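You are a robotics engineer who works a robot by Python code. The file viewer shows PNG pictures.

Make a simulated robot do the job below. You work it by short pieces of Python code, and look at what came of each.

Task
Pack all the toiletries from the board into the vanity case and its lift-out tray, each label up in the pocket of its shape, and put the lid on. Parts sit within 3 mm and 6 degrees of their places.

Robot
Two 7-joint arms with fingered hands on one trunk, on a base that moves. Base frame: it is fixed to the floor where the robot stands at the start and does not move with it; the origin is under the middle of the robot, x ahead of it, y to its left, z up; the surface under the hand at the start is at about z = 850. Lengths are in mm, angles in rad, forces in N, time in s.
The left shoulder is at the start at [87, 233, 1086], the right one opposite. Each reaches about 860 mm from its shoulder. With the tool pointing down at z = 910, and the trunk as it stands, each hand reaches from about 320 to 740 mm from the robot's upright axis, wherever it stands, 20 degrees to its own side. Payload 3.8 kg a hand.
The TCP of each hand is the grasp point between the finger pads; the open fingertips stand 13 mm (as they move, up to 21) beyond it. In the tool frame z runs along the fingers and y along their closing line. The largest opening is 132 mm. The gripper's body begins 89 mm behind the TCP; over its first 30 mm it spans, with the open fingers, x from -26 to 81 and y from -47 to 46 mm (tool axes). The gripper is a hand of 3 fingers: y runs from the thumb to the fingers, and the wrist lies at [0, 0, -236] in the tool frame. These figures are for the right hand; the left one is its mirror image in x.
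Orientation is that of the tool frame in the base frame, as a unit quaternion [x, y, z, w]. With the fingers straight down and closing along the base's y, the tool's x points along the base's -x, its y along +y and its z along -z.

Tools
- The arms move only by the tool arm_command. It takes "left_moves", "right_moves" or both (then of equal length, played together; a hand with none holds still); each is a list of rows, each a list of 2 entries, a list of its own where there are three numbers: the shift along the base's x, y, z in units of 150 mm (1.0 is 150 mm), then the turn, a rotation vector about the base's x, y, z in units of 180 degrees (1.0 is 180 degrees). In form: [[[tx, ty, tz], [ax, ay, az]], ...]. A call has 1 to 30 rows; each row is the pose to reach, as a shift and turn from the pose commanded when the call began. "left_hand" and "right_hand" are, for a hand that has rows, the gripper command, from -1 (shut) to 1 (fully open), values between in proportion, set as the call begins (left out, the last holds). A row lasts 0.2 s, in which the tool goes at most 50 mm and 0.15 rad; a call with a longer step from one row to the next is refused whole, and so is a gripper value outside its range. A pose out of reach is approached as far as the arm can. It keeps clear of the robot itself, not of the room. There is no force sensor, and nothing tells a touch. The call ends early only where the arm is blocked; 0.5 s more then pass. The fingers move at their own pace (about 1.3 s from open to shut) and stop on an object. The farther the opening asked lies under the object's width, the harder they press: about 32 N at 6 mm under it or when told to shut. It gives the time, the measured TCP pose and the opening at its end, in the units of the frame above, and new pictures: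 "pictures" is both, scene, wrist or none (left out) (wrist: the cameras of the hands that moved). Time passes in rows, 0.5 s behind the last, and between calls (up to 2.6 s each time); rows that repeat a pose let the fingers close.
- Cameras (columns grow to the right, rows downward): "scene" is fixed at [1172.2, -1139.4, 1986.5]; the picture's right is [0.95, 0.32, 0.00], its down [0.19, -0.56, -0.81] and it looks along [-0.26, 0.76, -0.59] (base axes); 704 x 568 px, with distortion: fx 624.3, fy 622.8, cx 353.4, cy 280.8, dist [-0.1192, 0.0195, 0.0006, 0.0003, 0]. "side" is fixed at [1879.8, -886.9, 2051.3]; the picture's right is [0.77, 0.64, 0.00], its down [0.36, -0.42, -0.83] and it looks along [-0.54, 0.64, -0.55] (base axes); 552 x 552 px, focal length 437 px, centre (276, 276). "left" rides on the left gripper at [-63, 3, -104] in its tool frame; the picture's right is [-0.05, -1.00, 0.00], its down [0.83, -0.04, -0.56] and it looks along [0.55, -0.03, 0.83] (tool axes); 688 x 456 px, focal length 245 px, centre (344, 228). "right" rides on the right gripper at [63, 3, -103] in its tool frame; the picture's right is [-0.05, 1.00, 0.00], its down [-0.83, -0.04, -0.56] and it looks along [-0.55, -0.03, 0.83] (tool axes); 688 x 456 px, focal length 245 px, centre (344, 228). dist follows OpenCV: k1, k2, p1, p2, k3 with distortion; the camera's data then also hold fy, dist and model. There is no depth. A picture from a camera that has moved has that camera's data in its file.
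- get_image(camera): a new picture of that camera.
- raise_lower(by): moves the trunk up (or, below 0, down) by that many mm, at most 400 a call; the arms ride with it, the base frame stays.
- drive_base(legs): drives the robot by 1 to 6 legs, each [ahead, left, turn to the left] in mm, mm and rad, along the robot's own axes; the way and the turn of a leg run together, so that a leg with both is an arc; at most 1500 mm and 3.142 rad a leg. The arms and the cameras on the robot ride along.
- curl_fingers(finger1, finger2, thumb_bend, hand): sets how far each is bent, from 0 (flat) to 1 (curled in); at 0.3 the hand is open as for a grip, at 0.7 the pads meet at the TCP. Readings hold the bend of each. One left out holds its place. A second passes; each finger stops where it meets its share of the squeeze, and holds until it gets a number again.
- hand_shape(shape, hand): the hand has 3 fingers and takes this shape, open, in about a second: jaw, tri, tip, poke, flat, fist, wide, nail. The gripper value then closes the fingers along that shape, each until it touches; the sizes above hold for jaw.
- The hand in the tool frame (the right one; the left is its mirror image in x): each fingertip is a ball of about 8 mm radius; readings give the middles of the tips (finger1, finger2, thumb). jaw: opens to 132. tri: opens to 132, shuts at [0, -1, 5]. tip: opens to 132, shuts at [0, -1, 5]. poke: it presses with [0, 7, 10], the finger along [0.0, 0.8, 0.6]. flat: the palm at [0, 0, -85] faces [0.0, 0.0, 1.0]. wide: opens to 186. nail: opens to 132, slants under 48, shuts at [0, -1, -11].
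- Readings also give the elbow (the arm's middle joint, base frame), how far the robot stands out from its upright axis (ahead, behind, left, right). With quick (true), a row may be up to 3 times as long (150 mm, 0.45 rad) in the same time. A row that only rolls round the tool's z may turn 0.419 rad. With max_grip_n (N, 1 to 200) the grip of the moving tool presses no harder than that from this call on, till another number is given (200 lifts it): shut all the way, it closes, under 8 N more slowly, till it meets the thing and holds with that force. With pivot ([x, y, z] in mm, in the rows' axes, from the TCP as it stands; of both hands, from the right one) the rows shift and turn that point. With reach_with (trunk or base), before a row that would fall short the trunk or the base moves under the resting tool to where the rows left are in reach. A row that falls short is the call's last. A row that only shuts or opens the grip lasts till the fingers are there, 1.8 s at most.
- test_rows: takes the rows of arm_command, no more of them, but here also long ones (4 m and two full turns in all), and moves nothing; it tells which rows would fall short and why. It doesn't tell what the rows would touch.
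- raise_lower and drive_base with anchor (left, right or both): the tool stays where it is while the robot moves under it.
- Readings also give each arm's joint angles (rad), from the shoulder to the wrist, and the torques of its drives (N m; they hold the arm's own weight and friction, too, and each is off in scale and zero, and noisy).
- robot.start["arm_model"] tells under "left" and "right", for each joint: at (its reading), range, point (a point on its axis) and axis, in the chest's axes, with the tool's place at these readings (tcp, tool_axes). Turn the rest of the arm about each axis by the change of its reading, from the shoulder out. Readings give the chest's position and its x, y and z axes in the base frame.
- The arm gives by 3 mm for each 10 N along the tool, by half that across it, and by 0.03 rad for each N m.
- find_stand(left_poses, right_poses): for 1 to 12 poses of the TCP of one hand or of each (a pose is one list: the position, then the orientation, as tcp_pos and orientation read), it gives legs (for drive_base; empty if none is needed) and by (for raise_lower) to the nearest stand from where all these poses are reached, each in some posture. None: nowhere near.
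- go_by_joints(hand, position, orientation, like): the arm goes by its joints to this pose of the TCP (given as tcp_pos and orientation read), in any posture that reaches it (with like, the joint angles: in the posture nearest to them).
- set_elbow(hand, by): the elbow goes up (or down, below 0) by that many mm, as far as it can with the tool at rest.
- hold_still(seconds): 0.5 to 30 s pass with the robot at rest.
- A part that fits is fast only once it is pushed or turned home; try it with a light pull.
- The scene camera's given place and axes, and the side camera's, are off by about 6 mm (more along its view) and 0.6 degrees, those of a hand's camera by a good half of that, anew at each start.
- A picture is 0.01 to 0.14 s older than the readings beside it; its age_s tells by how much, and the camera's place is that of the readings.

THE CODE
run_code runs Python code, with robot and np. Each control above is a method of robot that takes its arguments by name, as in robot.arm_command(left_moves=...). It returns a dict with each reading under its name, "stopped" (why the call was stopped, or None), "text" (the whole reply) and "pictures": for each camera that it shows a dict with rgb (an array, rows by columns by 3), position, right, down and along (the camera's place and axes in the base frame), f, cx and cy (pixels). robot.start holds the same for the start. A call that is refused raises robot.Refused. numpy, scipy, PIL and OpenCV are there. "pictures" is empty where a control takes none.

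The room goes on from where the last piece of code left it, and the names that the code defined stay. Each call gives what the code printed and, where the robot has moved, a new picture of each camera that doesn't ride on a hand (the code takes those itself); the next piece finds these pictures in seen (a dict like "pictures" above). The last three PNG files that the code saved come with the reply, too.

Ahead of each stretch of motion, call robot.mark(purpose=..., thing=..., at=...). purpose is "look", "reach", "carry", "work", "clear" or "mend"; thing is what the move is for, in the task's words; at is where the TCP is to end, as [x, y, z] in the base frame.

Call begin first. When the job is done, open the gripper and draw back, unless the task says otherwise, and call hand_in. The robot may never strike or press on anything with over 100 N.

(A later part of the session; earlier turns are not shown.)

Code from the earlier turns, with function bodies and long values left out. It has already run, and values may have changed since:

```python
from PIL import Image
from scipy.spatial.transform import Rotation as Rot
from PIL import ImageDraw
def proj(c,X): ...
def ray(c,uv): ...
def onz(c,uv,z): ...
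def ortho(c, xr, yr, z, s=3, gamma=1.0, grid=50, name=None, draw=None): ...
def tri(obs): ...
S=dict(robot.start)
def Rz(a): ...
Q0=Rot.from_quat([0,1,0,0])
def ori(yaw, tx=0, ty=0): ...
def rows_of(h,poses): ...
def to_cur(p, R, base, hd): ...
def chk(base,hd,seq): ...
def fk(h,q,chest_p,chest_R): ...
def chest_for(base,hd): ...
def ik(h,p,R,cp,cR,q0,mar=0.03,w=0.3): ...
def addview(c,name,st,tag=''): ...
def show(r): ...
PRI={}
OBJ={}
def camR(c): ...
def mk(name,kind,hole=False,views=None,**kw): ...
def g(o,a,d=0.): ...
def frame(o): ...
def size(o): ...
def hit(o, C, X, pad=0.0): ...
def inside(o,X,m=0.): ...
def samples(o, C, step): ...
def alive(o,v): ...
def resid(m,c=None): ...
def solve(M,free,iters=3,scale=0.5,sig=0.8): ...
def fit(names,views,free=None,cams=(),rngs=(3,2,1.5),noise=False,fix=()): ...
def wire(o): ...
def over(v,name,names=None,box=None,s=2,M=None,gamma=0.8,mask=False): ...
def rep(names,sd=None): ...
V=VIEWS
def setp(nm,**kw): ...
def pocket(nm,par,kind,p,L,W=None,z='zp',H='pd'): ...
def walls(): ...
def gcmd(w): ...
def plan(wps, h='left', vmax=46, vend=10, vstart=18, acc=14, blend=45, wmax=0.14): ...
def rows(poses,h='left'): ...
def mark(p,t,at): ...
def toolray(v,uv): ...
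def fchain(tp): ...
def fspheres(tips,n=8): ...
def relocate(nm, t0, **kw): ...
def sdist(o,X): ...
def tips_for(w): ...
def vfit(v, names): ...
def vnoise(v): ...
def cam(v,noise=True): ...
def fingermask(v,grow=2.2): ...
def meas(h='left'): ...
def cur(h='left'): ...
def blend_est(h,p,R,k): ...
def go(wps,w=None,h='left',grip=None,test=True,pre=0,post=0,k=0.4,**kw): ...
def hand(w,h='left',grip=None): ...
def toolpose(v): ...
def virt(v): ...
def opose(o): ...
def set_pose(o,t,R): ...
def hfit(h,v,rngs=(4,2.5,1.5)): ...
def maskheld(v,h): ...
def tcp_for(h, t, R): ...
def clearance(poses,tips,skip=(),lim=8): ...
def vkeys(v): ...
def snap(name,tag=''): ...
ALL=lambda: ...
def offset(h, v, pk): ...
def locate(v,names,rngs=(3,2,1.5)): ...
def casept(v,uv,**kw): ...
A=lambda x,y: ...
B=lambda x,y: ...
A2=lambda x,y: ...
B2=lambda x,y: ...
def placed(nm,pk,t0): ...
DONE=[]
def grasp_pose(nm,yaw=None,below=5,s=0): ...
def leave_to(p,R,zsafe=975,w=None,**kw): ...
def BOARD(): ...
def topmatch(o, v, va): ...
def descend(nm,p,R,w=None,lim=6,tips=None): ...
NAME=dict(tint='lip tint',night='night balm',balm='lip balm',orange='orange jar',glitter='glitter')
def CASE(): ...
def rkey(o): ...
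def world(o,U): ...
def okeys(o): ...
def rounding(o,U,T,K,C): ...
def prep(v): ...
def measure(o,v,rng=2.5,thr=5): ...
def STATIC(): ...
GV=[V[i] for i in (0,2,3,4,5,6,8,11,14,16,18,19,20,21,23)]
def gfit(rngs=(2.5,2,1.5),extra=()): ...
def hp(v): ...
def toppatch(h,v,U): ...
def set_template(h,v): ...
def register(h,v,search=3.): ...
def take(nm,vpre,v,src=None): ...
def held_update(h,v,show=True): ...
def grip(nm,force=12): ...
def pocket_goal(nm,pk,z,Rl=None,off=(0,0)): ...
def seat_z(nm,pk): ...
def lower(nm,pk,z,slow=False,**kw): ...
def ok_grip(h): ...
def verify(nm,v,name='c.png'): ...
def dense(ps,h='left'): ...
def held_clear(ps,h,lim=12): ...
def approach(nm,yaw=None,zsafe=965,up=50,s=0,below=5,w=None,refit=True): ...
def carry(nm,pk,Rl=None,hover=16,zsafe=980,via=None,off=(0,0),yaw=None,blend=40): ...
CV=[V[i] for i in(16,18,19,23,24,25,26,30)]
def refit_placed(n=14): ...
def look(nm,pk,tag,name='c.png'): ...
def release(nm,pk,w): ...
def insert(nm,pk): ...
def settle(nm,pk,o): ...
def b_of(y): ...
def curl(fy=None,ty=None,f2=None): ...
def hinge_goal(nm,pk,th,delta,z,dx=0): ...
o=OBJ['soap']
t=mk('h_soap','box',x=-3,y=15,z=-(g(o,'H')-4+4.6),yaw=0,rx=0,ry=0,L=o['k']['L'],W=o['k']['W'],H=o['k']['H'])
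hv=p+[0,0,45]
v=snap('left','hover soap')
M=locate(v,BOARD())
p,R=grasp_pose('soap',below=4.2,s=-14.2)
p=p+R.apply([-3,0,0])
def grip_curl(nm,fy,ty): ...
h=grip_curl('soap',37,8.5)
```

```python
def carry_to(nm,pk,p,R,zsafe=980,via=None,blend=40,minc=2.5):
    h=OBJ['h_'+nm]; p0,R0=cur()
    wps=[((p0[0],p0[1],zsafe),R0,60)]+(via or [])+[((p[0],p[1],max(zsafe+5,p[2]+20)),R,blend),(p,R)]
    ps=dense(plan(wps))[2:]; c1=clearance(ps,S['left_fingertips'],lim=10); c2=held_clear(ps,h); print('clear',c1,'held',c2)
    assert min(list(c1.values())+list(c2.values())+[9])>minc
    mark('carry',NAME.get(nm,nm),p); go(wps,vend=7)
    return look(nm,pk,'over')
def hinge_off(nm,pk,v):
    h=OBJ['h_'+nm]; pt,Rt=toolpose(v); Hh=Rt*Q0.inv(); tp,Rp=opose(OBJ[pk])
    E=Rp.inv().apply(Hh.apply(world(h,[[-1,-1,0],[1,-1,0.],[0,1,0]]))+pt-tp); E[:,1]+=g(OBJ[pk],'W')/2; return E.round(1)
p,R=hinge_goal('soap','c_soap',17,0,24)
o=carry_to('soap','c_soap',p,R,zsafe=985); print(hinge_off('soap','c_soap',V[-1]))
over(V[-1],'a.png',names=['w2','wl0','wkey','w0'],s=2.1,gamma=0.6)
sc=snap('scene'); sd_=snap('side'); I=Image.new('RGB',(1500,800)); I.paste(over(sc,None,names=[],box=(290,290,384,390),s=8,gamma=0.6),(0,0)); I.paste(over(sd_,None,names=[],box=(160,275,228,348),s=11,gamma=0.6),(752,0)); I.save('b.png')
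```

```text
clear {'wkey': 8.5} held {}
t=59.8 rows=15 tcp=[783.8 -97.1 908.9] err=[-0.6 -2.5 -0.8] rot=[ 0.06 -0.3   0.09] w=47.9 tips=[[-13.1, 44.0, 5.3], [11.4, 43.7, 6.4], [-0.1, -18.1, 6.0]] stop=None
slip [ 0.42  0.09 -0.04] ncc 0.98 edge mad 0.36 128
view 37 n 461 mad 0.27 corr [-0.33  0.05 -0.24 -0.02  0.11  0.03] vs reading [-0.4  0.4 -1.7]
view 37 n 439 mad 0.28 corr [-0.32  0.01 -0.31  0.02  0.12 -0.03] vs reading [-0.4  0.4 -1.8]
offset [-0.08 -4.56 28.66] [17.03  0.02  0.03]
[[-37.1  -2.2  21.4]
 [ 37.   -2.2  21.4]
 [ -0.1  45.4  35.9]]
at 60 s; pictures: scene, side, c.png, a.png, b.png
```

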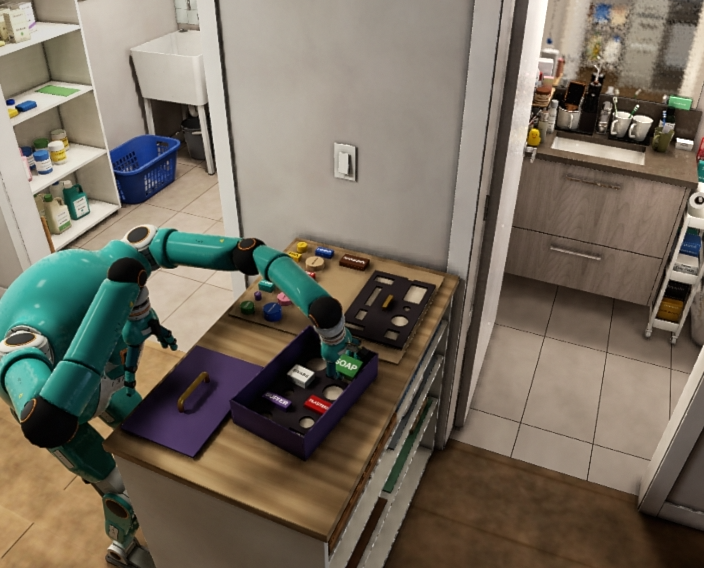

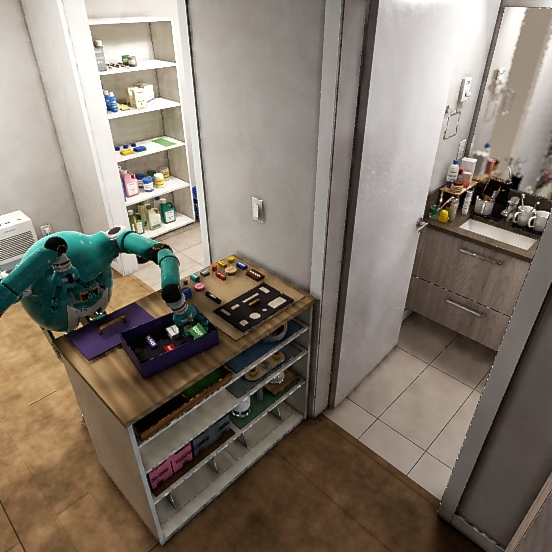

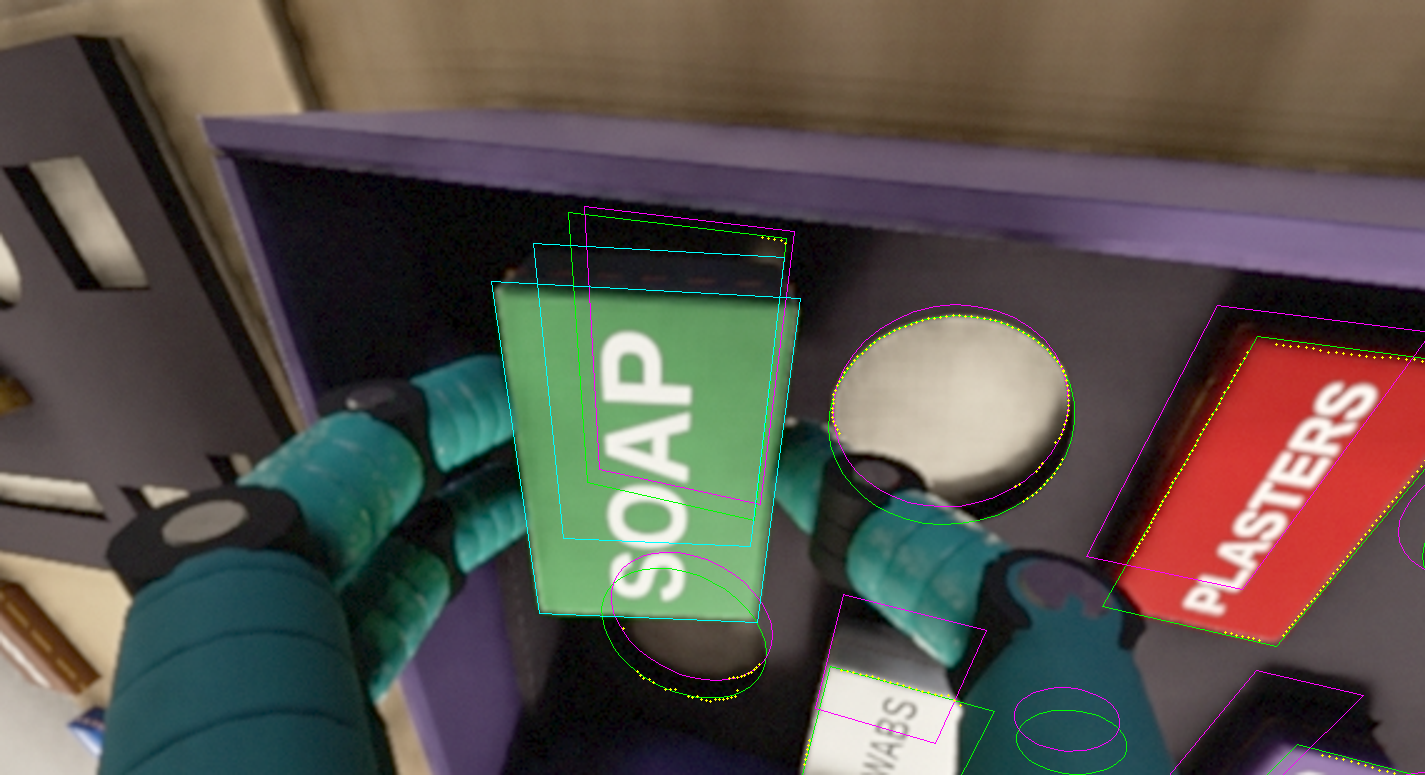

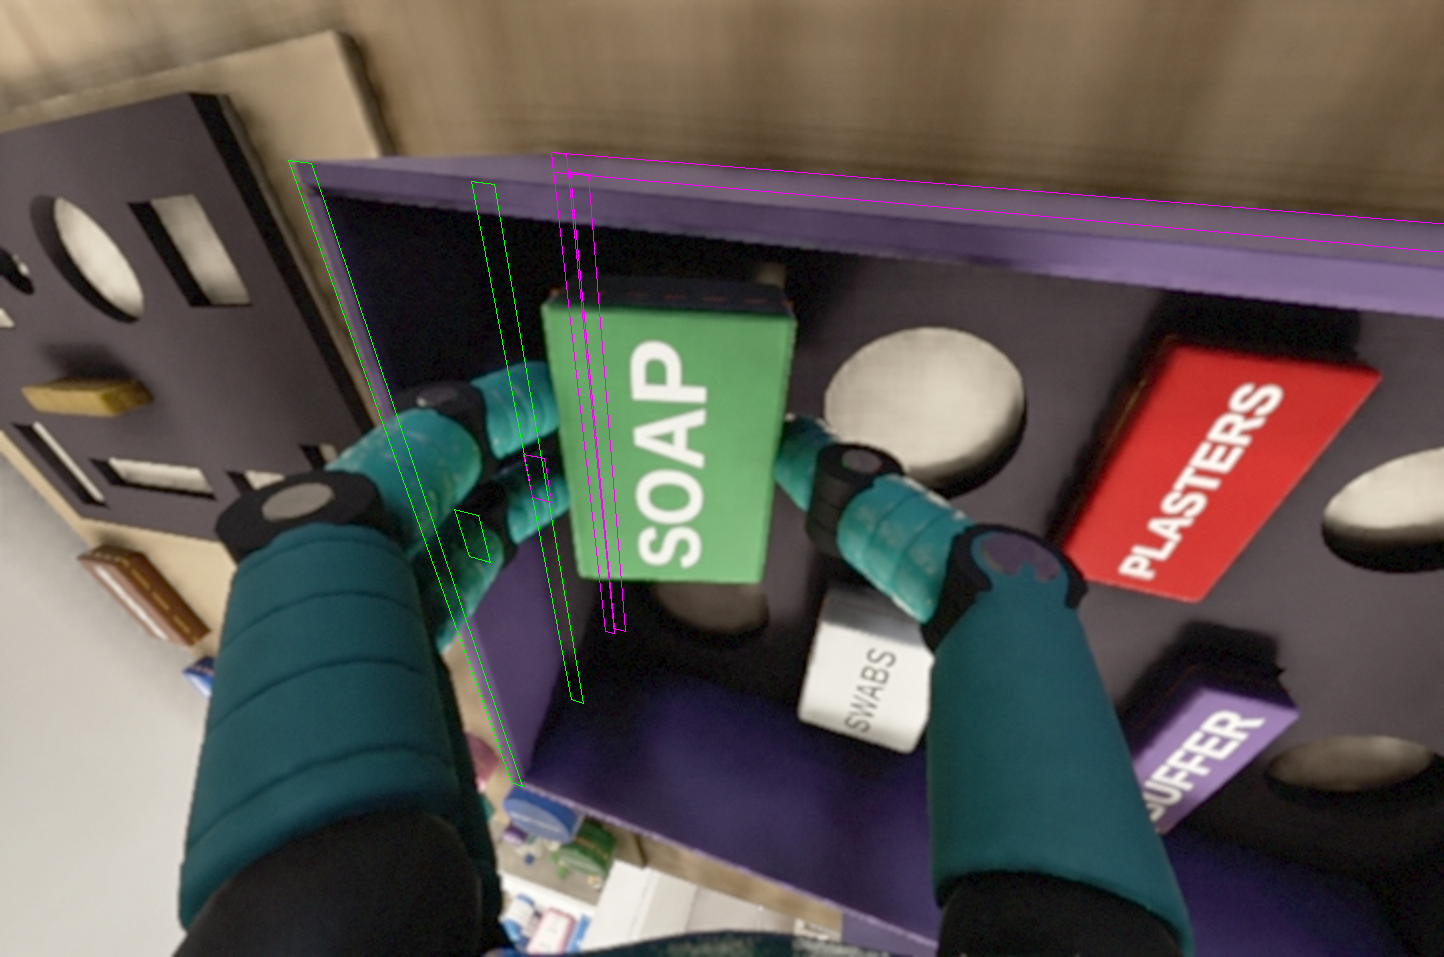

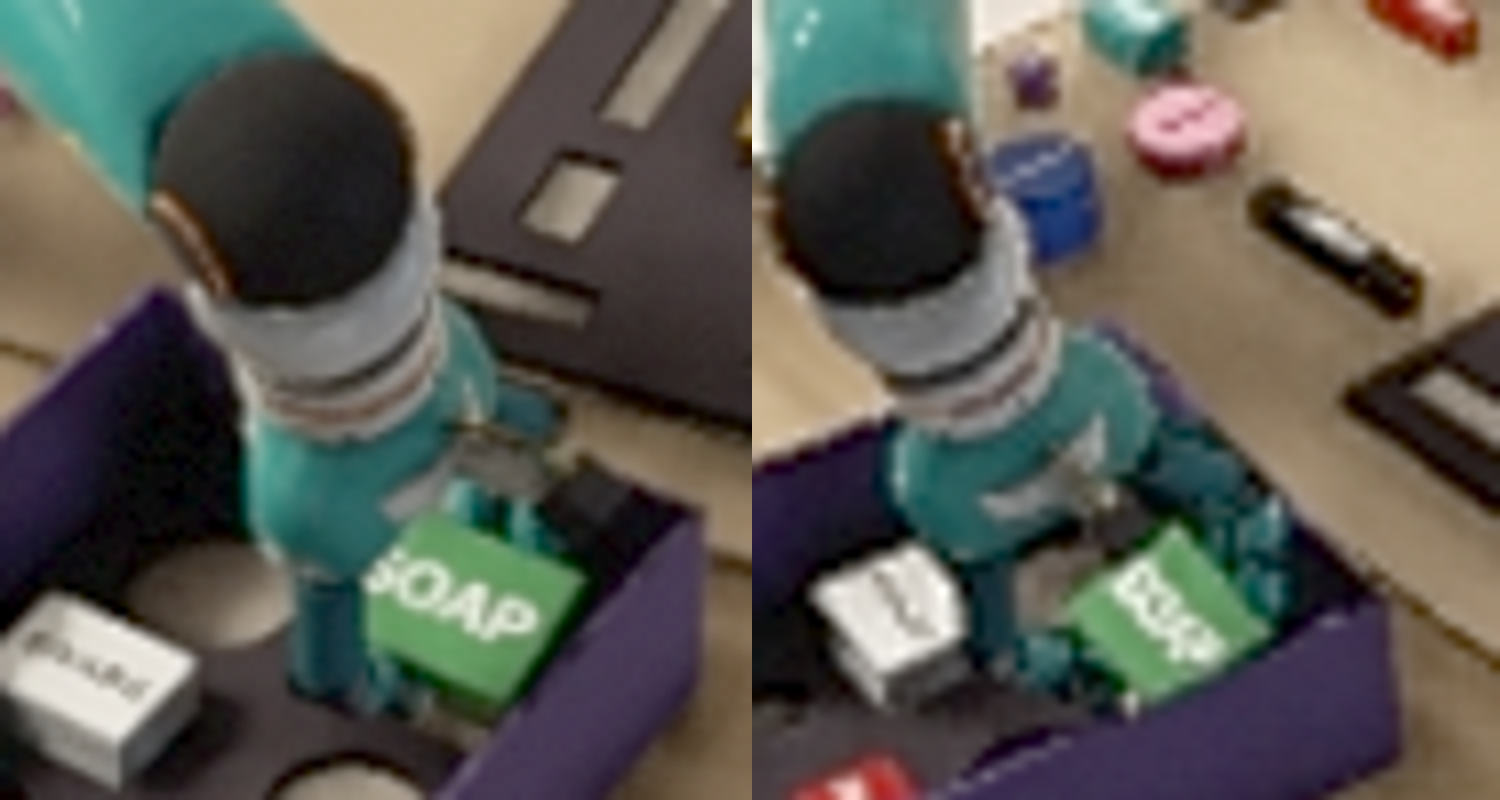

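```python
p,R=hinge_goal('soap','c_soap',17,2.0,11.5); print(clearance([(p,R)],S['left_fingertips'],lim=10))
mark('carry','soap',p); go([(p,R)],vmax=6,vend=4,vstart=6)
o=look('soap','c_soap','low','a.png'); E=hinge_off('soap','c_soap',V[-1]); print(E)
assert ok_grip(h) and abs(o[0][0])<1.2 and 0.5<E[0,1]<4
p,R=hinge_goal('soap','c_soap',17,2.0,1.5); print(clearance([(p,R)],S['left_fingertips'],lim=10))
mark('carry','soap',p); go([(p,R)],vmax=5,vend=4,vstart=6)
o=look('soap','c_soap','in','b.png'); print(hinge_off('soap','c_soap',V[-1]))
```

```text
{'w2': 8.6, 'wkey': 4.9}
t=60.5 rows=2 tcp=[784.6 -91.3 899. ] err=[0.2 1.3 1.8] rot=[-0.13 -0.02 -0.03] w=47.9 tips=[[-13.1, 44.0, 5.3], [11.4, 43.7, 6.4], [-0.1, -18.1, 6.0]] stop=None
slip [-0.01 -0.   -0.02] ncc 0.985 edge mad 0.31 121
view 40 n 371 mad 0.28 corr [-1.45 -0.96  0.19  0.13  0.11 -0.09] vs reading [ 0.2 -0.8  0.1]
offset [ 0.35  0.33 20.72] [17.11 -0.1  -0.06]
[[-36.7   2.8  13.3]
 [ 37.4   2.7  13.4]
 [  0.4  50.3  28.1]]
{'w2': 8.6, 'wl0': 5.5, 'wkey': 4.5}
t=61.4 rows=3 tcp=[783.7 -92.2 886.7] err=[-0.7  0.4 -0.5] rot=[-0.26 -0.12 -0.06] w=47.9 tips=[[-13.1, 44.0, 5.3], [11.4, 43.7, 6.4], [-0.1, -18.1, 6.0]] stop=None
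slip [0.07 0.12 0.03] ncc 0.985 edge mad 0.3 125
view 41 n 330 mad 0.26 corr [-1.53 -0.53 -0.71  0.16  0.05 -0.14] vs reading [-0.  -0.4  0.6]
offset [-0.55 -0.31  8.93] [17.18 -0.14 -0.04]
[[-37.6   2.1   1.5]
 [ 36.5   2.    1.7]
 [ -0.5  49.7  16.3]]
at 61 s; pictures: scene, side, a.png, b.png
```

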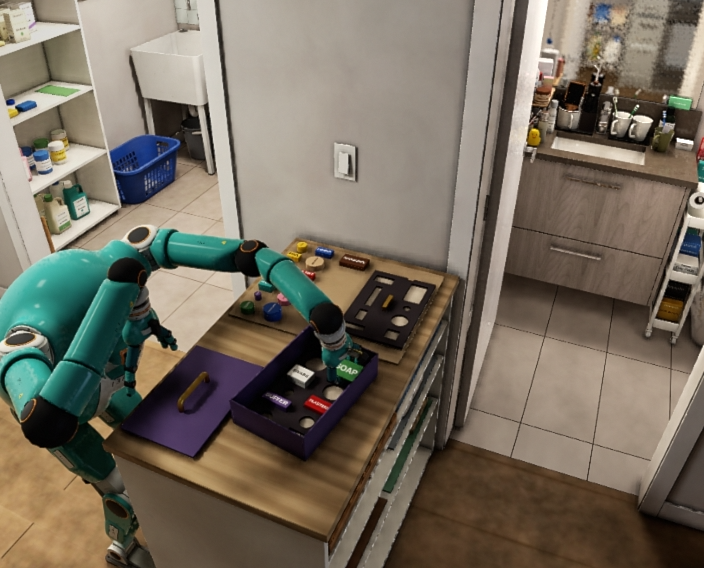

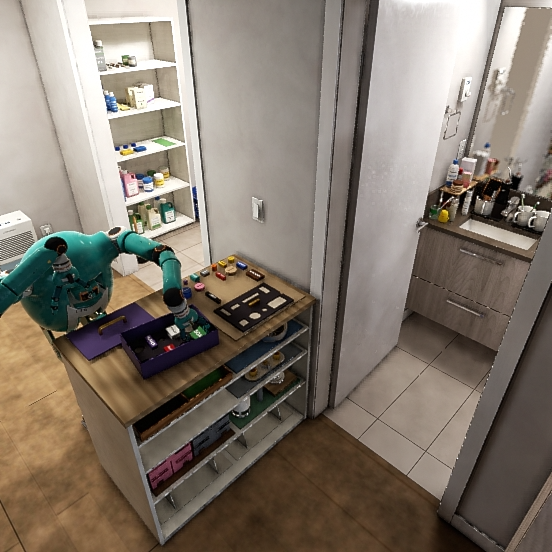

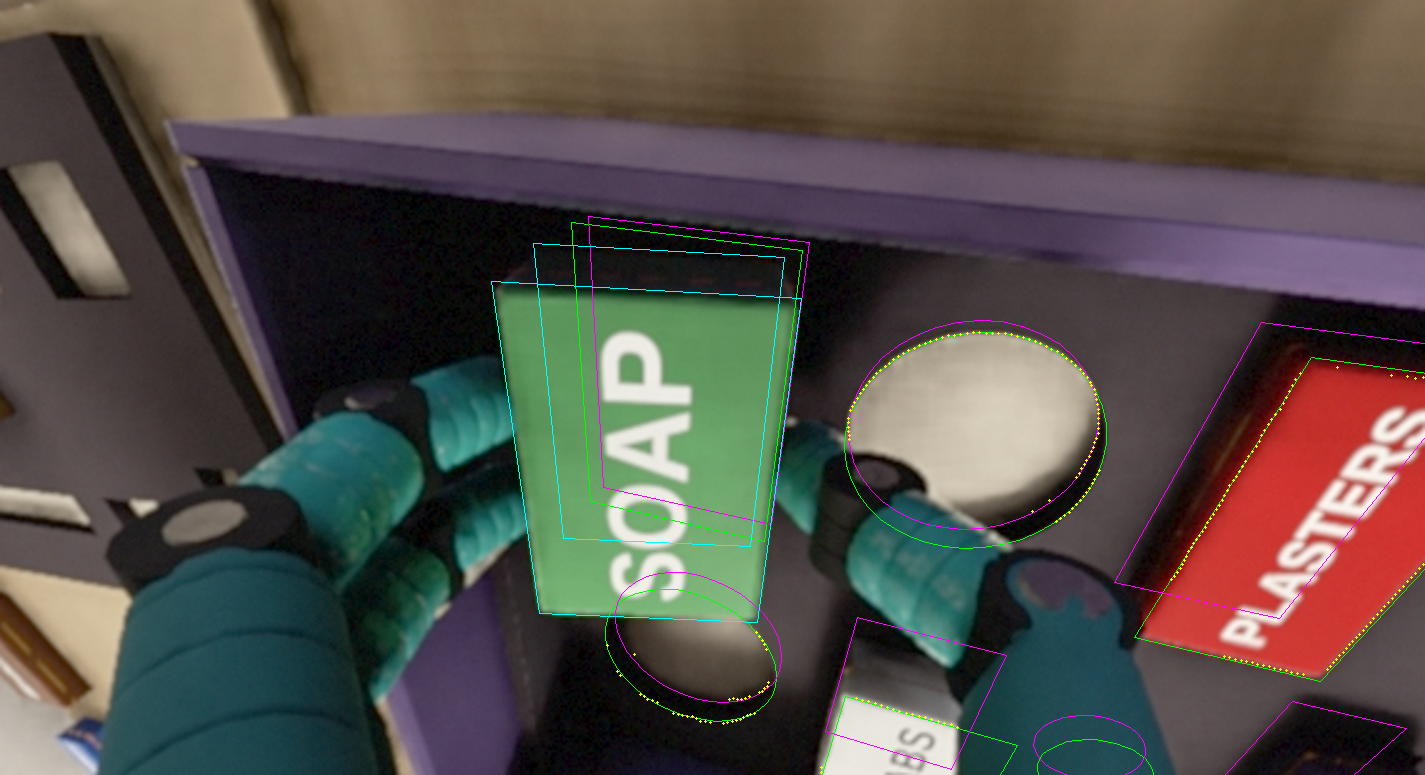

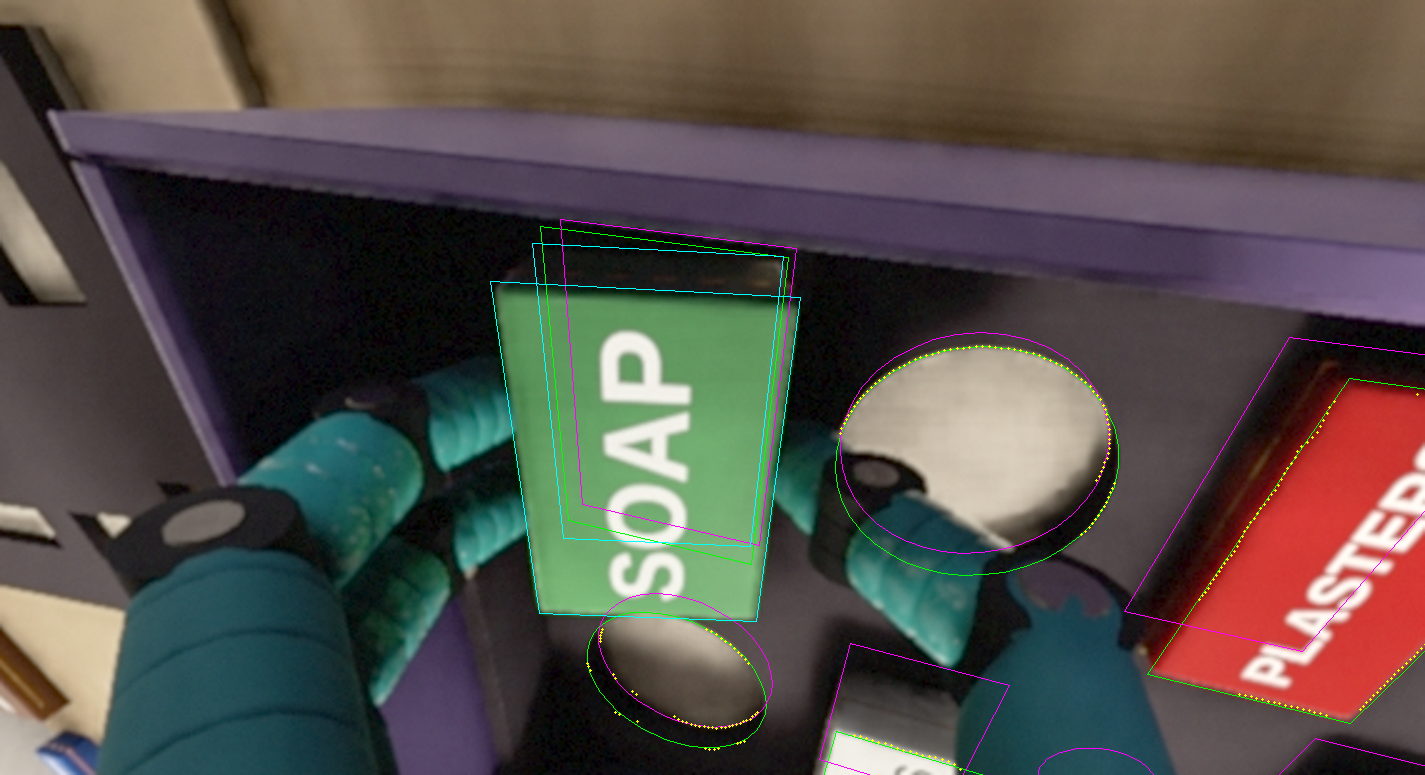

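```python
print(clearance([cur()],[[-12,48.3,5],[12,48.3,5],[0,-25,4]],lim=10))
mark('clear','soap',cur()[0]); curl(49,25)
release('soap','c_soap',None)
```

```text
{'w2': 6.1, 'wl0': 2.8, 'wkey': 1.7}
t=62.7 tcp=[783.3, -92.4, 886.8] w=60.6 tips=[[-11.7, 47.5, 5.4], [11.8, 48.9, 6.1], [0.4, -25.6, 5.3]] bend=[0.46, 0.45, 0.6] stop=None
view 42 n 381 mad 0.25 corr [-1.63 -0.56 -0.9   0.1   0.08 -0.06] vs reading [-0.1 -0.4  0.4]
seated? soap top off [-1.6 -0.7  0.1] yaw/tilt [-1.  1. -1.] edges 168
at 63 s; pictures: scene, side, c.png
```

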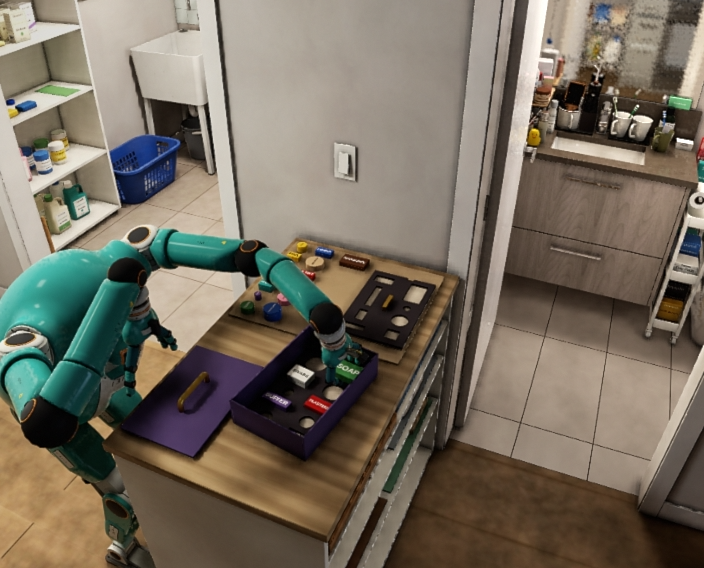

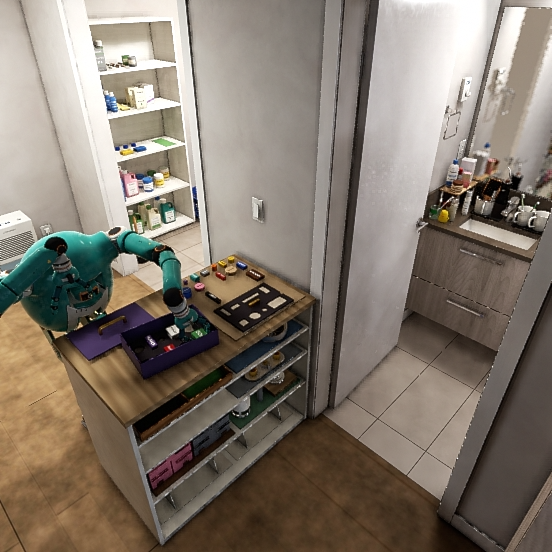

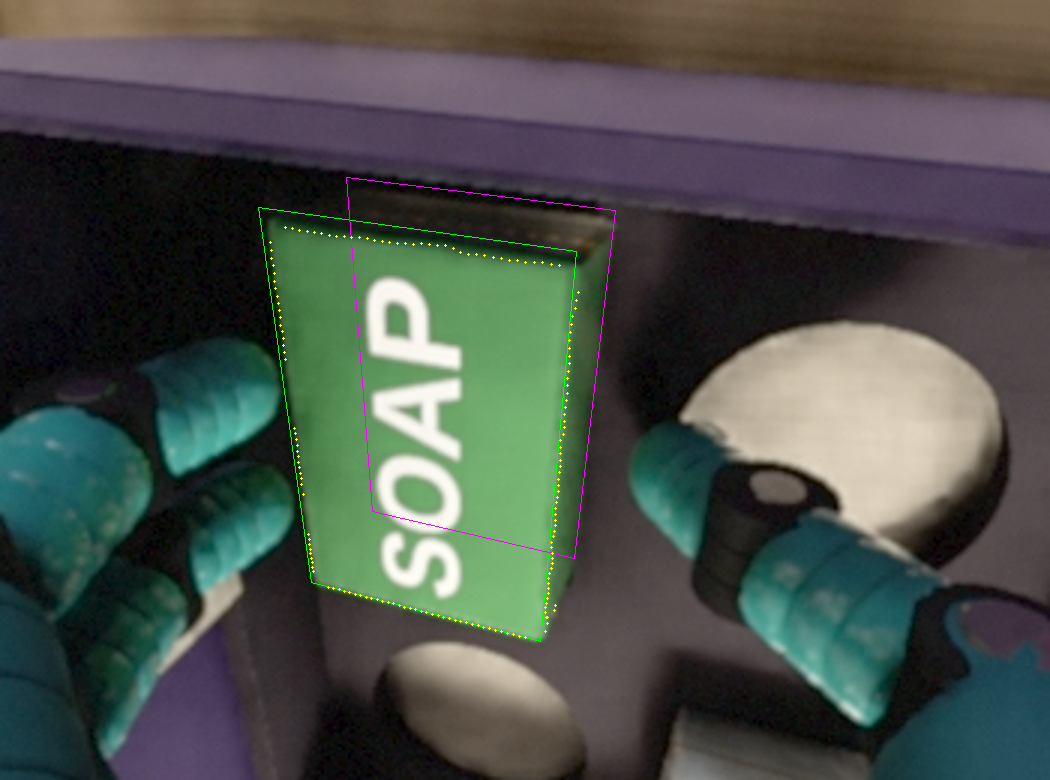

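```python
def grip_tips(nm,s=0,gap=0,along=False):
    o=OBJ[nm]; r=(g(o,'L') if along or o['kind']=='cyl' else g(o,'W'))/2
    ft=np.sqrt((r+8)**2-144) if o['kind']=='cyl' else r+8; th=r+8; c=s+(th-ft)/2
    return [[-12,c+ft+gap,5],[12,c+ft+gap,5],[0,c-th-gap,4]],c
def place_clear(nm,pk,yaw,s=0,gap=4,along=False,below=5,z=1):
    o=OBJ[nm]; tips,c=grip_tips(nm,s,gap,along); tp,Rp=opose(OBJ[pk]); R=Rp*Rz(yaw)*Q0
    hb=max(g(o,'H')-below,10.5); p=tp+[0,0,max(z+hb,g(OBJ[pk],'H')+8.7)+4.6]-R.apply([0,c,0])
    d=clearance([(p+[0,0,dz],R) for dz in(0,10,20,35,50)],tips,lim=99); k=min(d,key=d.get); return d[k],k
def pick_clear(nm,yaw,s=0,gap=5.5,along=False,below=5):
    tips,c=grip_tips(nm,s,gap,along); p,R=grasp_pose(nm,yaw,below,-c); d=clearance([(p,R)],tips,skip=[nm],lim=99); k=min(d,key=d.get); return d[k],k
def ghost_place(nm,pk):
    n=placed(nm,pk,len(V)); return n
def unplace(nm,pk):
    del OBJ['p_'+nm]; OBJ[pk]['t1']=1e9; DONE.remove(nm)
seq=['night','balm','orange','floss','mints','powder']
for nm in seq:
    pk='c_'+nm; res=[]
    for yaw in(range(-60,181,10) if nm!='floss' else (90,-90)):
        for s in((0,) if nm in('balm','orange') else (0,-18,18) if nm!='powder' else(0,-22,22)):
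            res.append((*place_clear(nm,pk,yaw,s,along=(nm=='floss'),gap=4 if s==0 else 3),yaw,s))
    print(nm,'sym',sorted([r for r in res if r[3]==0],reverse=True)[:7]); print('   asym',sorted([r for r in res if r[3]!=0],reverse=True)[:5])
    print('   pick',[(y,*pick_clear(nm,y-4,along=(nm=='floss'))) for y in(-30,0,30,45,60,90)])
    ghost_place(nm,pk)
for nm in seq: unplace(nm,'c_'+nm)
```

```text
night sym [(3.3, 'w0', 140, 0), (2.3, 'p_soap', 150, 0), (0.2, 'p_soap', 40, 0), (-0.1, 'p_soap', 160, 0), (-0.7, 'p_soap', 0, 0), (-1.6, 'p_soap', 30, 0), (-1.6, 'p_soap', -30, 0)]
   asym [(7.5, 'p_plasters', 130, -18), (5.4, 'p_plasters', 140, -18), (4.3, 'w0', 120, -18), (4.3, 'w0', 60, -18), (4.0, 'p_soap', 150, -18)]
   pick [(-30, 10.7, 'rouge'), (0, 12.1, 'rouge'), (30, 10.5, 'rouge'), (45, 16.0, 'rouge'), (60, 16.2, 'mints'), (90, 14.6, 'mints')]
balm sym [(2.4, 'p_plasters', 140, 0), (-0.2, 'p_plasters', 150, 0), (-1.6, 'p_plasters', 0, 0), (-1.9, 'p_plasters', 160, 0), (-2.2, 'p_plasters', 40, 0), (-2.8, 'p_plasters', 10, 0), (-2.8, 'p_plasters', -10, 0)]
   asym []
   pick [(-30, 7.3, 'pins'), (0, 3.5, 'pins'), (30, 7.3, 'pins'), (45, 13.2, 'pins'), (60, 12.9, 'lenses'), (90, 7.1, 'lenses')]
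orange sym [(-2.1, 'w1', 140, 0), (-2.7, 'p_swabs', -50, 0), (-2.8, 'p_swabs', 150, 0), (-3.4, 'p_swabs', 0, 0), (-4.1, 'p_swabs', 40, 0), (-4.2, 'p_swabs', -10, 0), (-4.2, 'p_swabs', -40, 0)]
   asym []
   pick [(-30, 11.0, 'brows'), (0, 8.1, 'brows'), (30, 11.0, 'brows'), (45, 13.1, 'pins'), (60, 14.7, 'tint'), (90, 15.3, 'tint')]
floss sym [(-12.8, 'w0', 90, 0), (-12.8, 'w0', -90, 0)]
   asym [(-0.6, 'w0', 90, -18), (-0.6, 'w0', -90, 18), (-12.1, 'w0', 90, 18), (-12.1, 'w0', -90, -18)]
   pick [(-30, -1.5, 'brows'), (0, -1.9, 'glitter'), (30, -1.5, 'brows'), (45, 1.5, 'brows'), (60, 9.0, 'brows'), (90, 19.5, 'rouge')]
mints sym [(-8.8, 'w3', -50, 0), (-8.9, 'w1', 50, 0), (-9.1, 'w1', -60, 0), (-11.6, 'wl1', 0, 0), (-11.9, 'w3', 10, 0), (-11.9, 'w3', -10, 0), (-12.0, 'w3', 140, 0)]
   asym [(1.7, 'w1', 90, 18), (0.2, 'w1', 100, 18), (0.2, 'w1', 80, 18), (-0.0, 'w1', 110, 18), (-0.0, 'w1', 70, 18)]
   pick [(-30, 4.9, 'glitter'), (0, 6.4, 'glitter'), (30, 4.8, 'glitter'), (45, 12.4, 'glitter'), (60, 14.4, 'night'), (90, 0.4, 'night')]
powder sym [(-8.3, 'w2', 140, 0), (-8.9, 'w2', -50, 0), (-10.0, 'w1', -60, 0), (-10.2, 'w1', 130, 0), (-10.2, 'w1', 50, 0), (-12.1, 'w2', 170, 0), (-12.2, 'w2', 180, 0)]
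   asym [(2.5, 'wl0', 60, 22), (-1.9, 'wl0', 50, 22), (-3.5, 'p_soap', 110, 22), (-3.5, 'p_soap', 70, 22), (-5.4, 'wl0', 40, 22)]
   pick [(-30, 5.0, 'lenses'), (0, 2.2, 'tint'), (30, 4.9, 'lenses'), (45, 9.2, 'lenses'), (60, 6.8, 'pins'), (90, 6.7, 'pins')]
at 63 s; pictures: none, as the robot has not moved
```

```python
Bx=lambda x,y:(170+x/3,60+y/3)
data=[(V[36],'th',Bx(945,612),Bx(721,479)),(V[35],'th',Bx(1020,622),Bx(768,490)),(V[29],'th',Bx(985,620),Bx(742,487)),(V[29],'f',Bx(80,506),Bx(289,381)),(V[22],'f',Bx(28,512),Bx(244,381)),(V[34],'f',(270/2.1,505/2.1),(404/2.1,397/2.1)),(V[37],'f',(296/2.1,498/2.1),(434/2.1,399/2.1)),(V[8],'f',(148,236),(226,190)),(V[4],'f',(133,241),(163,190)),(V[8],'th',(524,281),(446,225)),(V[4],'th',(533,282),(517,228))]
for v,f,um,ud in data:
    tp=v['tips'][2 if f=='th' else 0]; x0=0 if f=='th' else -12; out=[]
    for uv,hw in((um,11),(ud,9)):
        c=cam(virt(v)); o_=Q0.inv().apply(c['position']); d=Q0.inv().apply(ray(c,uv)); out.append((o_+d*(x0-hw-o_[0])/d[0])[1:])
    print(f,tp,'mid',out[0].round(1),'dist',out[1].round(1),'links',np.linalg.norm(out[0]-out[1]).round(1),np.linalg.norm(out[1]-tp[1:]).round(1))
```

```text
th [ -0.1 -18.1   6. ] mid [-46.4 -38.2] dist [-28.3  -8.7] links 34.6 17.9
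th [ -0.3 -23.5   4.2] mid [-54.3 -39.4] dist [-34.6 -11.1] links 34.5 18.9
th [ -0.6 -20.6   2.7] mid [-50.4 -39.3] dist [-30.9 -10.6] links 34.6 16.9
f [-11.5  18.4   4.8] mid [ 43.4 -41.7] dist [32.7 -8. ] links 35.3 19.2
f [-12.1  22.6   4.8] mid [ 47.5 -43. ] dist [38.5 -8.7] links 35.4 20.9
f [-11.8  52.    4.9] mid [ 57.6 -48.2] dist [ 59.6 -13. ] links 35.3 19.4
f [-13.1  44.    5.3] mid [ 55.5 -46.6] dist [ 54.1 -13.2] links 33.4 21.1
f [-11.9  35.1   4.6] mid [ 54.1 -46. ] dist [ 47.1 -12.4] links 34.3 20.8
f [-12.5  73.5   5. ] mid [ 56.4 -48.3] dist [ 69.5 -14.9] links 35.9 20.3
th [  0.  -34.7   3.8] mid [-55.2 -45.5] dist [-43.1 -11.8] links 35.9 17.7
th [ -0.2 -75.1   3.9] mid [-57.9 -45.8] dist [-74.3 -11.7] links 37.8 15.6
at 63 s; pictures: none, as the robot has not moved
```

```python
def fchain(tp):
    tp=np.array(tp,float); sg=1 if abs(tp[0])>5 else -1; a=tp[1]*sg
    my=np.interp(a,[8,18,23,35,45,55,75],[37,45,50,54.5,56,57.5,57.5]); mz=np.interp(a,[8,18,23,35,55,75],[-36,-40,-42,-45.5,-47,-47])
    dy=np.interp(a,[8,18,23,35,44,52,75],[23,31,36,45,53,59,72]); dz=np.interp(a,[8,18,23,35,44,75],[-6,-8.5,-10,-12,-13,-13.5])
    return [(tp,8),(np.array([tp[0],sg*dy,dz]),9.3),(np.array([tp[0],sg*my,mz]),11.5),(np.array([tp[0],sg*33,-95]),11.5)]
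for nm in seq:
    pk='c_'+nm; res=[]
    for yaw in(range(-60,181,10) if nm!='floss' else (90,-90)):
        for s in(0,-8,8,-12,12,-16,16,-20,20,-24,24):
            tips,c=grip_tips(nm,s,0,nm=='floss')
            if tips[0][1]<10 or tips[2][1]>-10: continue
            res.append((*place_clear(nm,pk,yaw,s,along=(nm=='floss'),gap=3,below=4.5,z=3),yaw,s))
    print(nm,'sym',sorted([r for r in res if r[3]==0],reverse=True)[:7]); print('   asym',sorted([r for r in res if r[3]!=0],reverse=True)[:7])
    ghost_place(nm,pk)
for nm in seq: unplace(nm,'c_'+nm)
```

```text
night sym [(6.5, 'w0', 140, 0), (4.3, 'p_soap', 150, 0), (2.0, 'p_soap', 160, 0), (2.0, 'p_soap', 40, 0), (1.4, 'p_soap', 0, 0), (0.7, 'p_soap', 170, 0), (0.4, 'p_soap', 30, 0)]
   asym [(9.2, 'p_plasters', 130, -20), (9.0, 'w0', 130, -16), (7.2, 'p_plasters', 140, -8), (7.2, 'p_plasters', 140, -12), (7.2, 'p_plasters', 140, -16), (7.2, 'p_plasters', 140, -20), (6.9, 'w0', 130, -12)]
balm sym [(4.6, 'p_plasters', 140, 0), (2.2, 'p_plasters', 150, 0), (0.9, 'p_plasters', 0, 0), (0.5, 'w0', 130, 0), (0.5, 'w0', 50, 0), (0.5, 'p_plasters', 160, 0), (-0.2, 'w0', -40, 0)]
   asym [(6.8, 'w0', 130, -12), (5.3, 'p_plasters', 140, -12), (5.2, 'p_plasters', 140, -8), (4.3, 'w0', 130, -8), (4.0, 'p_plasters', 140, 8), (3.5, 'p_plasters', 140, 12), (2.7, 'p_plasters', 150, -12)]
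orange sym [(2.1, 'p_swabs', 140, 0), (-0.1, 'p_swabs', 150, 0), (-0.5, 'p_swabs', 0, 0), (-0.6, 'p_swabs', -50, 0), (-1.6, 'p_swabs', 160, 0), (-1.7, 'p_swabs', 40, 0), (-1.7, 'p_swabs', -10, 0)]
   asym [(1.9, 'w1', 130, 8), (1.7, 'w1', 140, -8), (0.9, 'p_swabs', 140, 8), (0.8, 'p_swabs', 150, -8), (0.7, 'p_swabs', -60, -8), (0.5, 'p_swabs', 0, 8), (0.3, 'p_swabs', 50, 8)]
floss sym [(-12.7, 'w0', 90, 0), (-12.7, 'w0', -90, 0)]
   asym [(0.4, 'w0', 90, -16), (0.4, 'w0', -90, 16), (-3.0, 'w0', 90, -12), (-3.0, 'w0', -90, 12), (-6.4, 'w0', 90, -8), (-6.4, 'w0', -90, 8), (-12.5, 'w0', 90, 16)]
mints sym [(-5.0, 'w1', -60, 0), (-5.8, 'w3', 50, 0), (-5.8, 'w3', -50, 0), (-8.7, 'w1', 120, 0), (-8.7, 'w1', 60, 0), (-9.5, 'w1', 90, 0), (-10.6, 'w1', 110, 0)]
   asym [(2.8, 'w1', 90, 16), (2.7, 'w1', -60, -12), (2.5, 'p_buffer', -60, -16), (1.3, 'w1', 100, 16), (1.3, 'w1', 80, 16), (1.1, 'w1', 70, 16), (0.7, 'wl1', 110, 16)]
powder sym [(-5.7, 'w2', 140, 0), (-6.7, 'w2', -50, 0), (-7.0, 'w1', -60, 0), (-7.6, 'w1', 130, 0), (-7.6, 'w1', 50, 0), (-11.3, 'w2', 150, 0), (-11.3, 'w1', 120, 0)]
   asym [(2.6, 'wl0', 60, 24), (1.4, 'w1', 60, 20), (-0.0, 'p_soap', 110, 20), (-0.0, 'p_soap', 70, 20), (-0.1, 'w1', 60, 16), (-1.1, 'p_soap', 110, 24), (-1.1, 'p_soap', 70, 24)]
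at 63 s; pictures: none, as the robot has not moved
```

```python
def cfg_pose(nm,pk,yaw,s,tx,ty,below=4.5,along=False,gap=3,zc=None):
    o=OBJ[nm]; tips,c=grip_tips(nm,s,gap,along); tp,Rp=opose(OBJ[pk]); T=Rot.from_rotvec(np.radians([tx,ty,0])); R=Rp*T*Rz(yaw)*Q0
    hb=max(g(o,'H')-below,10.5); drop=g(o,'L')/2*np.sin(np.radians(np.hypot(tx,ty)))
    z=max(3.,1+drop) if zc is None else zc
    p=tp+[0,0,z]-R.apply([0,c,hb+4.6]); lo=(R.apply(np.array(tips))+p)[:,2].min()-8-(tp[2]+g(OBJ[pk],'H'))
    if lo<0.7: p=p+[0,0,0.7-lo]; z+=0.7-lo
    return p,R,tips,z,drop
def cfg_clear(nm,pk,*a,**kw):
    p,R,tips,z,drop=cfg_pose(nm,pk,*a,**kw); d=clearance([(p+[0,0,dz],R) for dz in(0,8,16,30)],tips,lim=99); k=sorted(d,key=d.get)[:2]; return d[k[0]],[(x,d[x]) for x in k],round(z,1),round(z-drop,1)
rs=np.random.RandomState(1); BEST={}
for nm in seq:
    pk='c_'+nm; al=nm=='floss'
    for asym in(False,True):
        best=None
        def sc(x):
            tips,c=grip_tips(nm,x[1],0,al)
            if tips[0][1]<10 or tips[2][1]>-10 or np.hypot(x[2],x[3])>9: return -99,None
            r=cfg_clear(nm,pk,*x,along=al); return min(r[0],7)-0.18*np.hypot(x[2],x[3])-2*max(0,r[3]-5),r
        cand=[np.array([90 if al else y,s,0,0.]) for y in(-60,0,40,60,90,110,135) for s in((-14,14) if asym else (0,))]
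        cand=sorted(cand,key=lambda x:-sc(x)[0])[:(1 if al else 3)]
        for x in cand:
            f,r=sc(x)
            for it in range(130):
                y=x+rs.randn(4)*np.array([0 if al else 5,2.5*asym,0 if al else 1.8,1.8])*(1 if it<80 else 0.4); f2,r2=sc(y)
                if f2>f: x,f,r=y,f2,r2
            print(nm,asym,x.round(1),r)
    ghost_place(nm,pk)
for nm in seq: unplace(nm,'c_'+nm)
```

```text
night False [140.    0.   -0.7  -0.5] (7.1, [('w0', 7.1), ('p_soap', 7.3)], 3.0, np.float64(2.6))
night False [44.8  0.   5.9 -3.6] (7.2, [('p_soap', 7.2), ('w0', 7.6)], np.float64(4.1), np.float64(1.0))
night False [-1.2  0.   3.1  1.3] (3.9, [('p_plasters', 3.9), ('p_soap', 3.9)], 3.0, np.float64(1.5))
night True [135. -14.   0.   0.] (8.1, [('p_plasters', 8.1), ('p_soap', 10.1)], 3.0, np.float64(3.0))
night True [ 46.5 -14.6   4.6   2.2] (7.0, [('w0', 7.0), ('p_soap', 7.0)], np.float64(3.3), np.float64(1.0))
night True [ 2.5 12.8  3.2 -3.9] (4.0, [('p_soap', 4.0), ('p_plasters', 4.1)], np.float64(3.2), np.float64(1.0))
balm False [135.5   0.    1.5  -3. ] (7.4, [('w0', 7.4), ('p_plasters', 7.5)], 3.0, np.float64(2.0))
balm False [0.4 0.  8.8 0.1] (6.4, [('p_plasters', 6.4), ('w3', 9.5)], np.float64(3.6), np.float64(1.0))
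balm False [41.4  0.   8.6  0.8] (5.1, [('w0', 5.1), ('p_plasters', 5.1)], np.float64(3.5), np.float64(1.0))
balm True [-50.3   2.9   5.7  -6.9] (5.3, [('p_plasters', 5.3), ('w0', 5.5)], np.float64(3.6), np.float64(1.0))
balm True [-59.9  10.8   5.2  -6.6] (7.0, [('w0', 7.0), ('p_plasters', 7.1)], np.float64(3.5), np.float64(1.0))
balm True [-0.1 -6.3  8.9 -0.7] (6.2, [('p_plasters', 6.2), ('w3', 13.0)], np.float64(3.6), np.float64(1.0))
orange False [120.2   0.   -0.3   7.9] (7.0, [('w1', 7.0), ('p_buffer', 7.4)], 3.0, np.float64(1.3))
orange False [-2.1  0.   3.1  1. ] (1.6, [('p_swabs', 1.6), ('p_buffer', 1.7)], 3.0, np.float64(2.3))
orange False [56.1  0.   6.1  6.4] (5.4, [('p_swabs', 5.4), ('w1', 6.0)], 3.0, np.float64(1.1))
orange True [-60. -14.   0.   0.] None
orange True [-69.5   4.    3.    8. ] (5.0, [('w1', 5.0), ('p_swabs', 5.1)], 3.0, np.float64(1.1))
orange True [-0.8  3.5  2.5 -0.9] (1.6, [('p_swabs', 1.6), ('p_buffer', 1.9)], 3.0, np.float64(2.4))
floss False [90.   0.   0.  -8.9] (0.1, [('w0', 0.1), ('wl1', 5.0)], np.float64(4.3), np.float64(1.0))
floss True [ 90.  -19.    0.   -2.3] (5.0, [('w0', 5.0), ('wl1', 5.0)], 3.0, np.float64(2.1))
mints False [-63.5   0.    0.1   8.9] (4.6, [('p_buffer', 4.6), ('w1', 4.7)], np.float64(4.6), np.float64(1.6))
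mints False [60.6  0.  -0.9  8.9] (2.5, [('w1', 2.5), ('wl1', 2.6)], np.float64(4.1), np.float64(1.0))
mints False [109.4   0.   -0.6   9. ] (1.1, [('w1', 1.1), ('wl1', 1.5)], np.float64(4.1), np.float64(1.0))
mints True [-69.7 -15.9   2.    3.9] (7.1, [('p_buffer', 7.1), ('w1', 7.3)], 3.0, np.float64(1.5))
mints True [72.2 16.5 -0.8  5.2] (7.8, [('w1', 7.8), ('wl1', 9.0)], 3.0, np.float64(1.2))
mints True [72.3 16.3 -2.3  4.6] (7.0, [('w1', 7.0), ('p_buffer', 9.4)], 3.0, np.float64(1.2))
powder False [132.2   0.    3.1   6. ] (0.8, [('wkey', 0.8), ('p_swabs', 0.8)], np.float64(4.4), np.float64(1.0))
powder False [-53.6   0.    7.6   4.4] (0.9, [('wl0', 0.9), ('w1', 1.5)], np.float64(5.4), np.float64(1.0))
powder False [57.5  0.   2.2  8.5] (0.8, [('w1', 0.8), ('wl0', 0.9)], np.float64(5.4), np.float64(1.0))
powder True [72.8 25.8 -2.4 -2.7] (0.9, [('w1', 0.9), ('p_soap', 0.9)], 3.0, np.float64(1.2))
powder True [58.1 25.8  5.3  2.9] (5.6, [('wl0', 5.6), ('w1', 5.8)], np.float64(4.0), np.float64(1.0))
powder True [112.4  24.5   0.1  -1.8] (1.1, [('w1', 1.1), ('p_soap', 1.1)], 3.0, np.float64(2.1))
at 63 s; pictures: none, as the robot has not moved
```

```python
CFG=dict(night=(139,0,-0.7,-0.5),balm=(135.5,0,1.5,-3),orange=(120,0,-0.3,7.9),floss=(90,-19,0,-3),mints=(72,16,-0.8,5.2),powder=(58,25,5.3,2.9))
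order=['powder','mints','night','orange','balm','floss']
for nm in order:
    c=CFG[nm]; print(nm,cfg_clear(nm,'c_'+nm,*c,along=nm=='floss'),'pick',[(y,*pick_clear(nm,y,c[1],along=nm=='floss')) for y in(c[0]-12.5,c[0]-4,c[0]+5)]); ghost_place(nm,'c_'+nm)
for nm in order: unplace(nm,'c_'+nm)
nm='powder'; tips,c=grip_tips(nm,CFG[nm][1],5.5); print(tips,c)
p,R=grasp_pose(nm,45,4.5,-c); hv=p+[0,0,45]; p0,R0=cur()
wps=[(p0+[0,-3,22],R0,10),(p0+[0,-10,95],R0,30),((hv[0]+25,hv[1]-50,975),R,45),(hv,R)]
print(clearance(dense(plan(wps)),S['left_fingertips'],lim=8))
mark('reach','powder',hv); go(wps)
curl(tips[0][1],-tips[2][1])
v=snap('left','hover powder'); M=locate(v,BOARD()); over(v,'c.png',names=BOARD(),s=2.1,M=M,gamma=0.7)
```

```text
powder (5.4, [('wl0', 5.4), ('w1', 5.5)], np.float64(4.1), np.float64(1.0)) pick [(45.5, 11.9, 'pins'), (54, 9.7, 'pins'), (63, 8.5, 'pins')]
mints (7.5, [('w1', 7.5), ('wl1', 8.9)], 3.0, np.float64(1.2)) pick [(59.5, 10.2, 'night'), (68, 4.3, 'night'), (77, -0.5, 'night')]
night (6.4, [('w0', 6.4), ('p_soap', 7.6)], 3.0, np.float64(2.6)) pick [(126.5, 17.2, 'mints'), (135, 21.3, 'mints'), (144, 19.1, 'rouge')]
orange (6.9, [('w1', 6.9), ('p_buffer', 7.4)], 3.0, np.float64(1.3)) pick [(107.5, 15.3, 'brows'), (116, 13.0, 'brows'), (125, 11.1, 'brows')]
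balm (7.5, [('w0', 7.5), ('p_plasters', 7.5)], 3.0, np.float64(2.0)) pick [(123.0, 9.2, 'pins'), (131.5, 7.0, 'pins'), (140.5, 5.3, 'pins')]
floss (5.0, [('wl1', 5.0), ('w0', 5.5)], 3.0, np.float64(1.9)) pick [(77.5, 19.2, 'rouge'), (86, 21.9, 'rouge'), (95, 25.9, 'rouge')]
[[-12, np.float64(66.49659700657152), 5], [12, np.float64(66.49659700657152), 5], [0, np.float64(-16.49659700657152), 4]] 26.00009453653155
{'w2': 5.4, 'wl0': 7.7, 'wkey': 1.6}
t=66.5 rows=17 tcp=[542.5 338.8 924.3] err=[ 2.4 -0.7  0.9] rot=[-0.27 -0.24  0.18] w=60.5 tips=[[-11.9, 48.3, 5.2], [11.8, 48.9, 6.1], [-0.3, -26.0, 4.1]] stop=None
t=67.8 tcp=[542.9, 338.5, 924.5] w=67.7 tips=[[-12.5, 65.0, 6.2], [12.2, 65.6, 5.8], [-0.1, -17.9, 4.4]] bend=[0.36, 0.35, 0.65] stop=None
view 43 n 1047 mad 0.4 corr [ 0.38 -0.78  0.01  0.16  0.15 -0.22] vs reading [-0.2 -0.8  0.1]
at 68 s; pictures: scene, side, c.png
```

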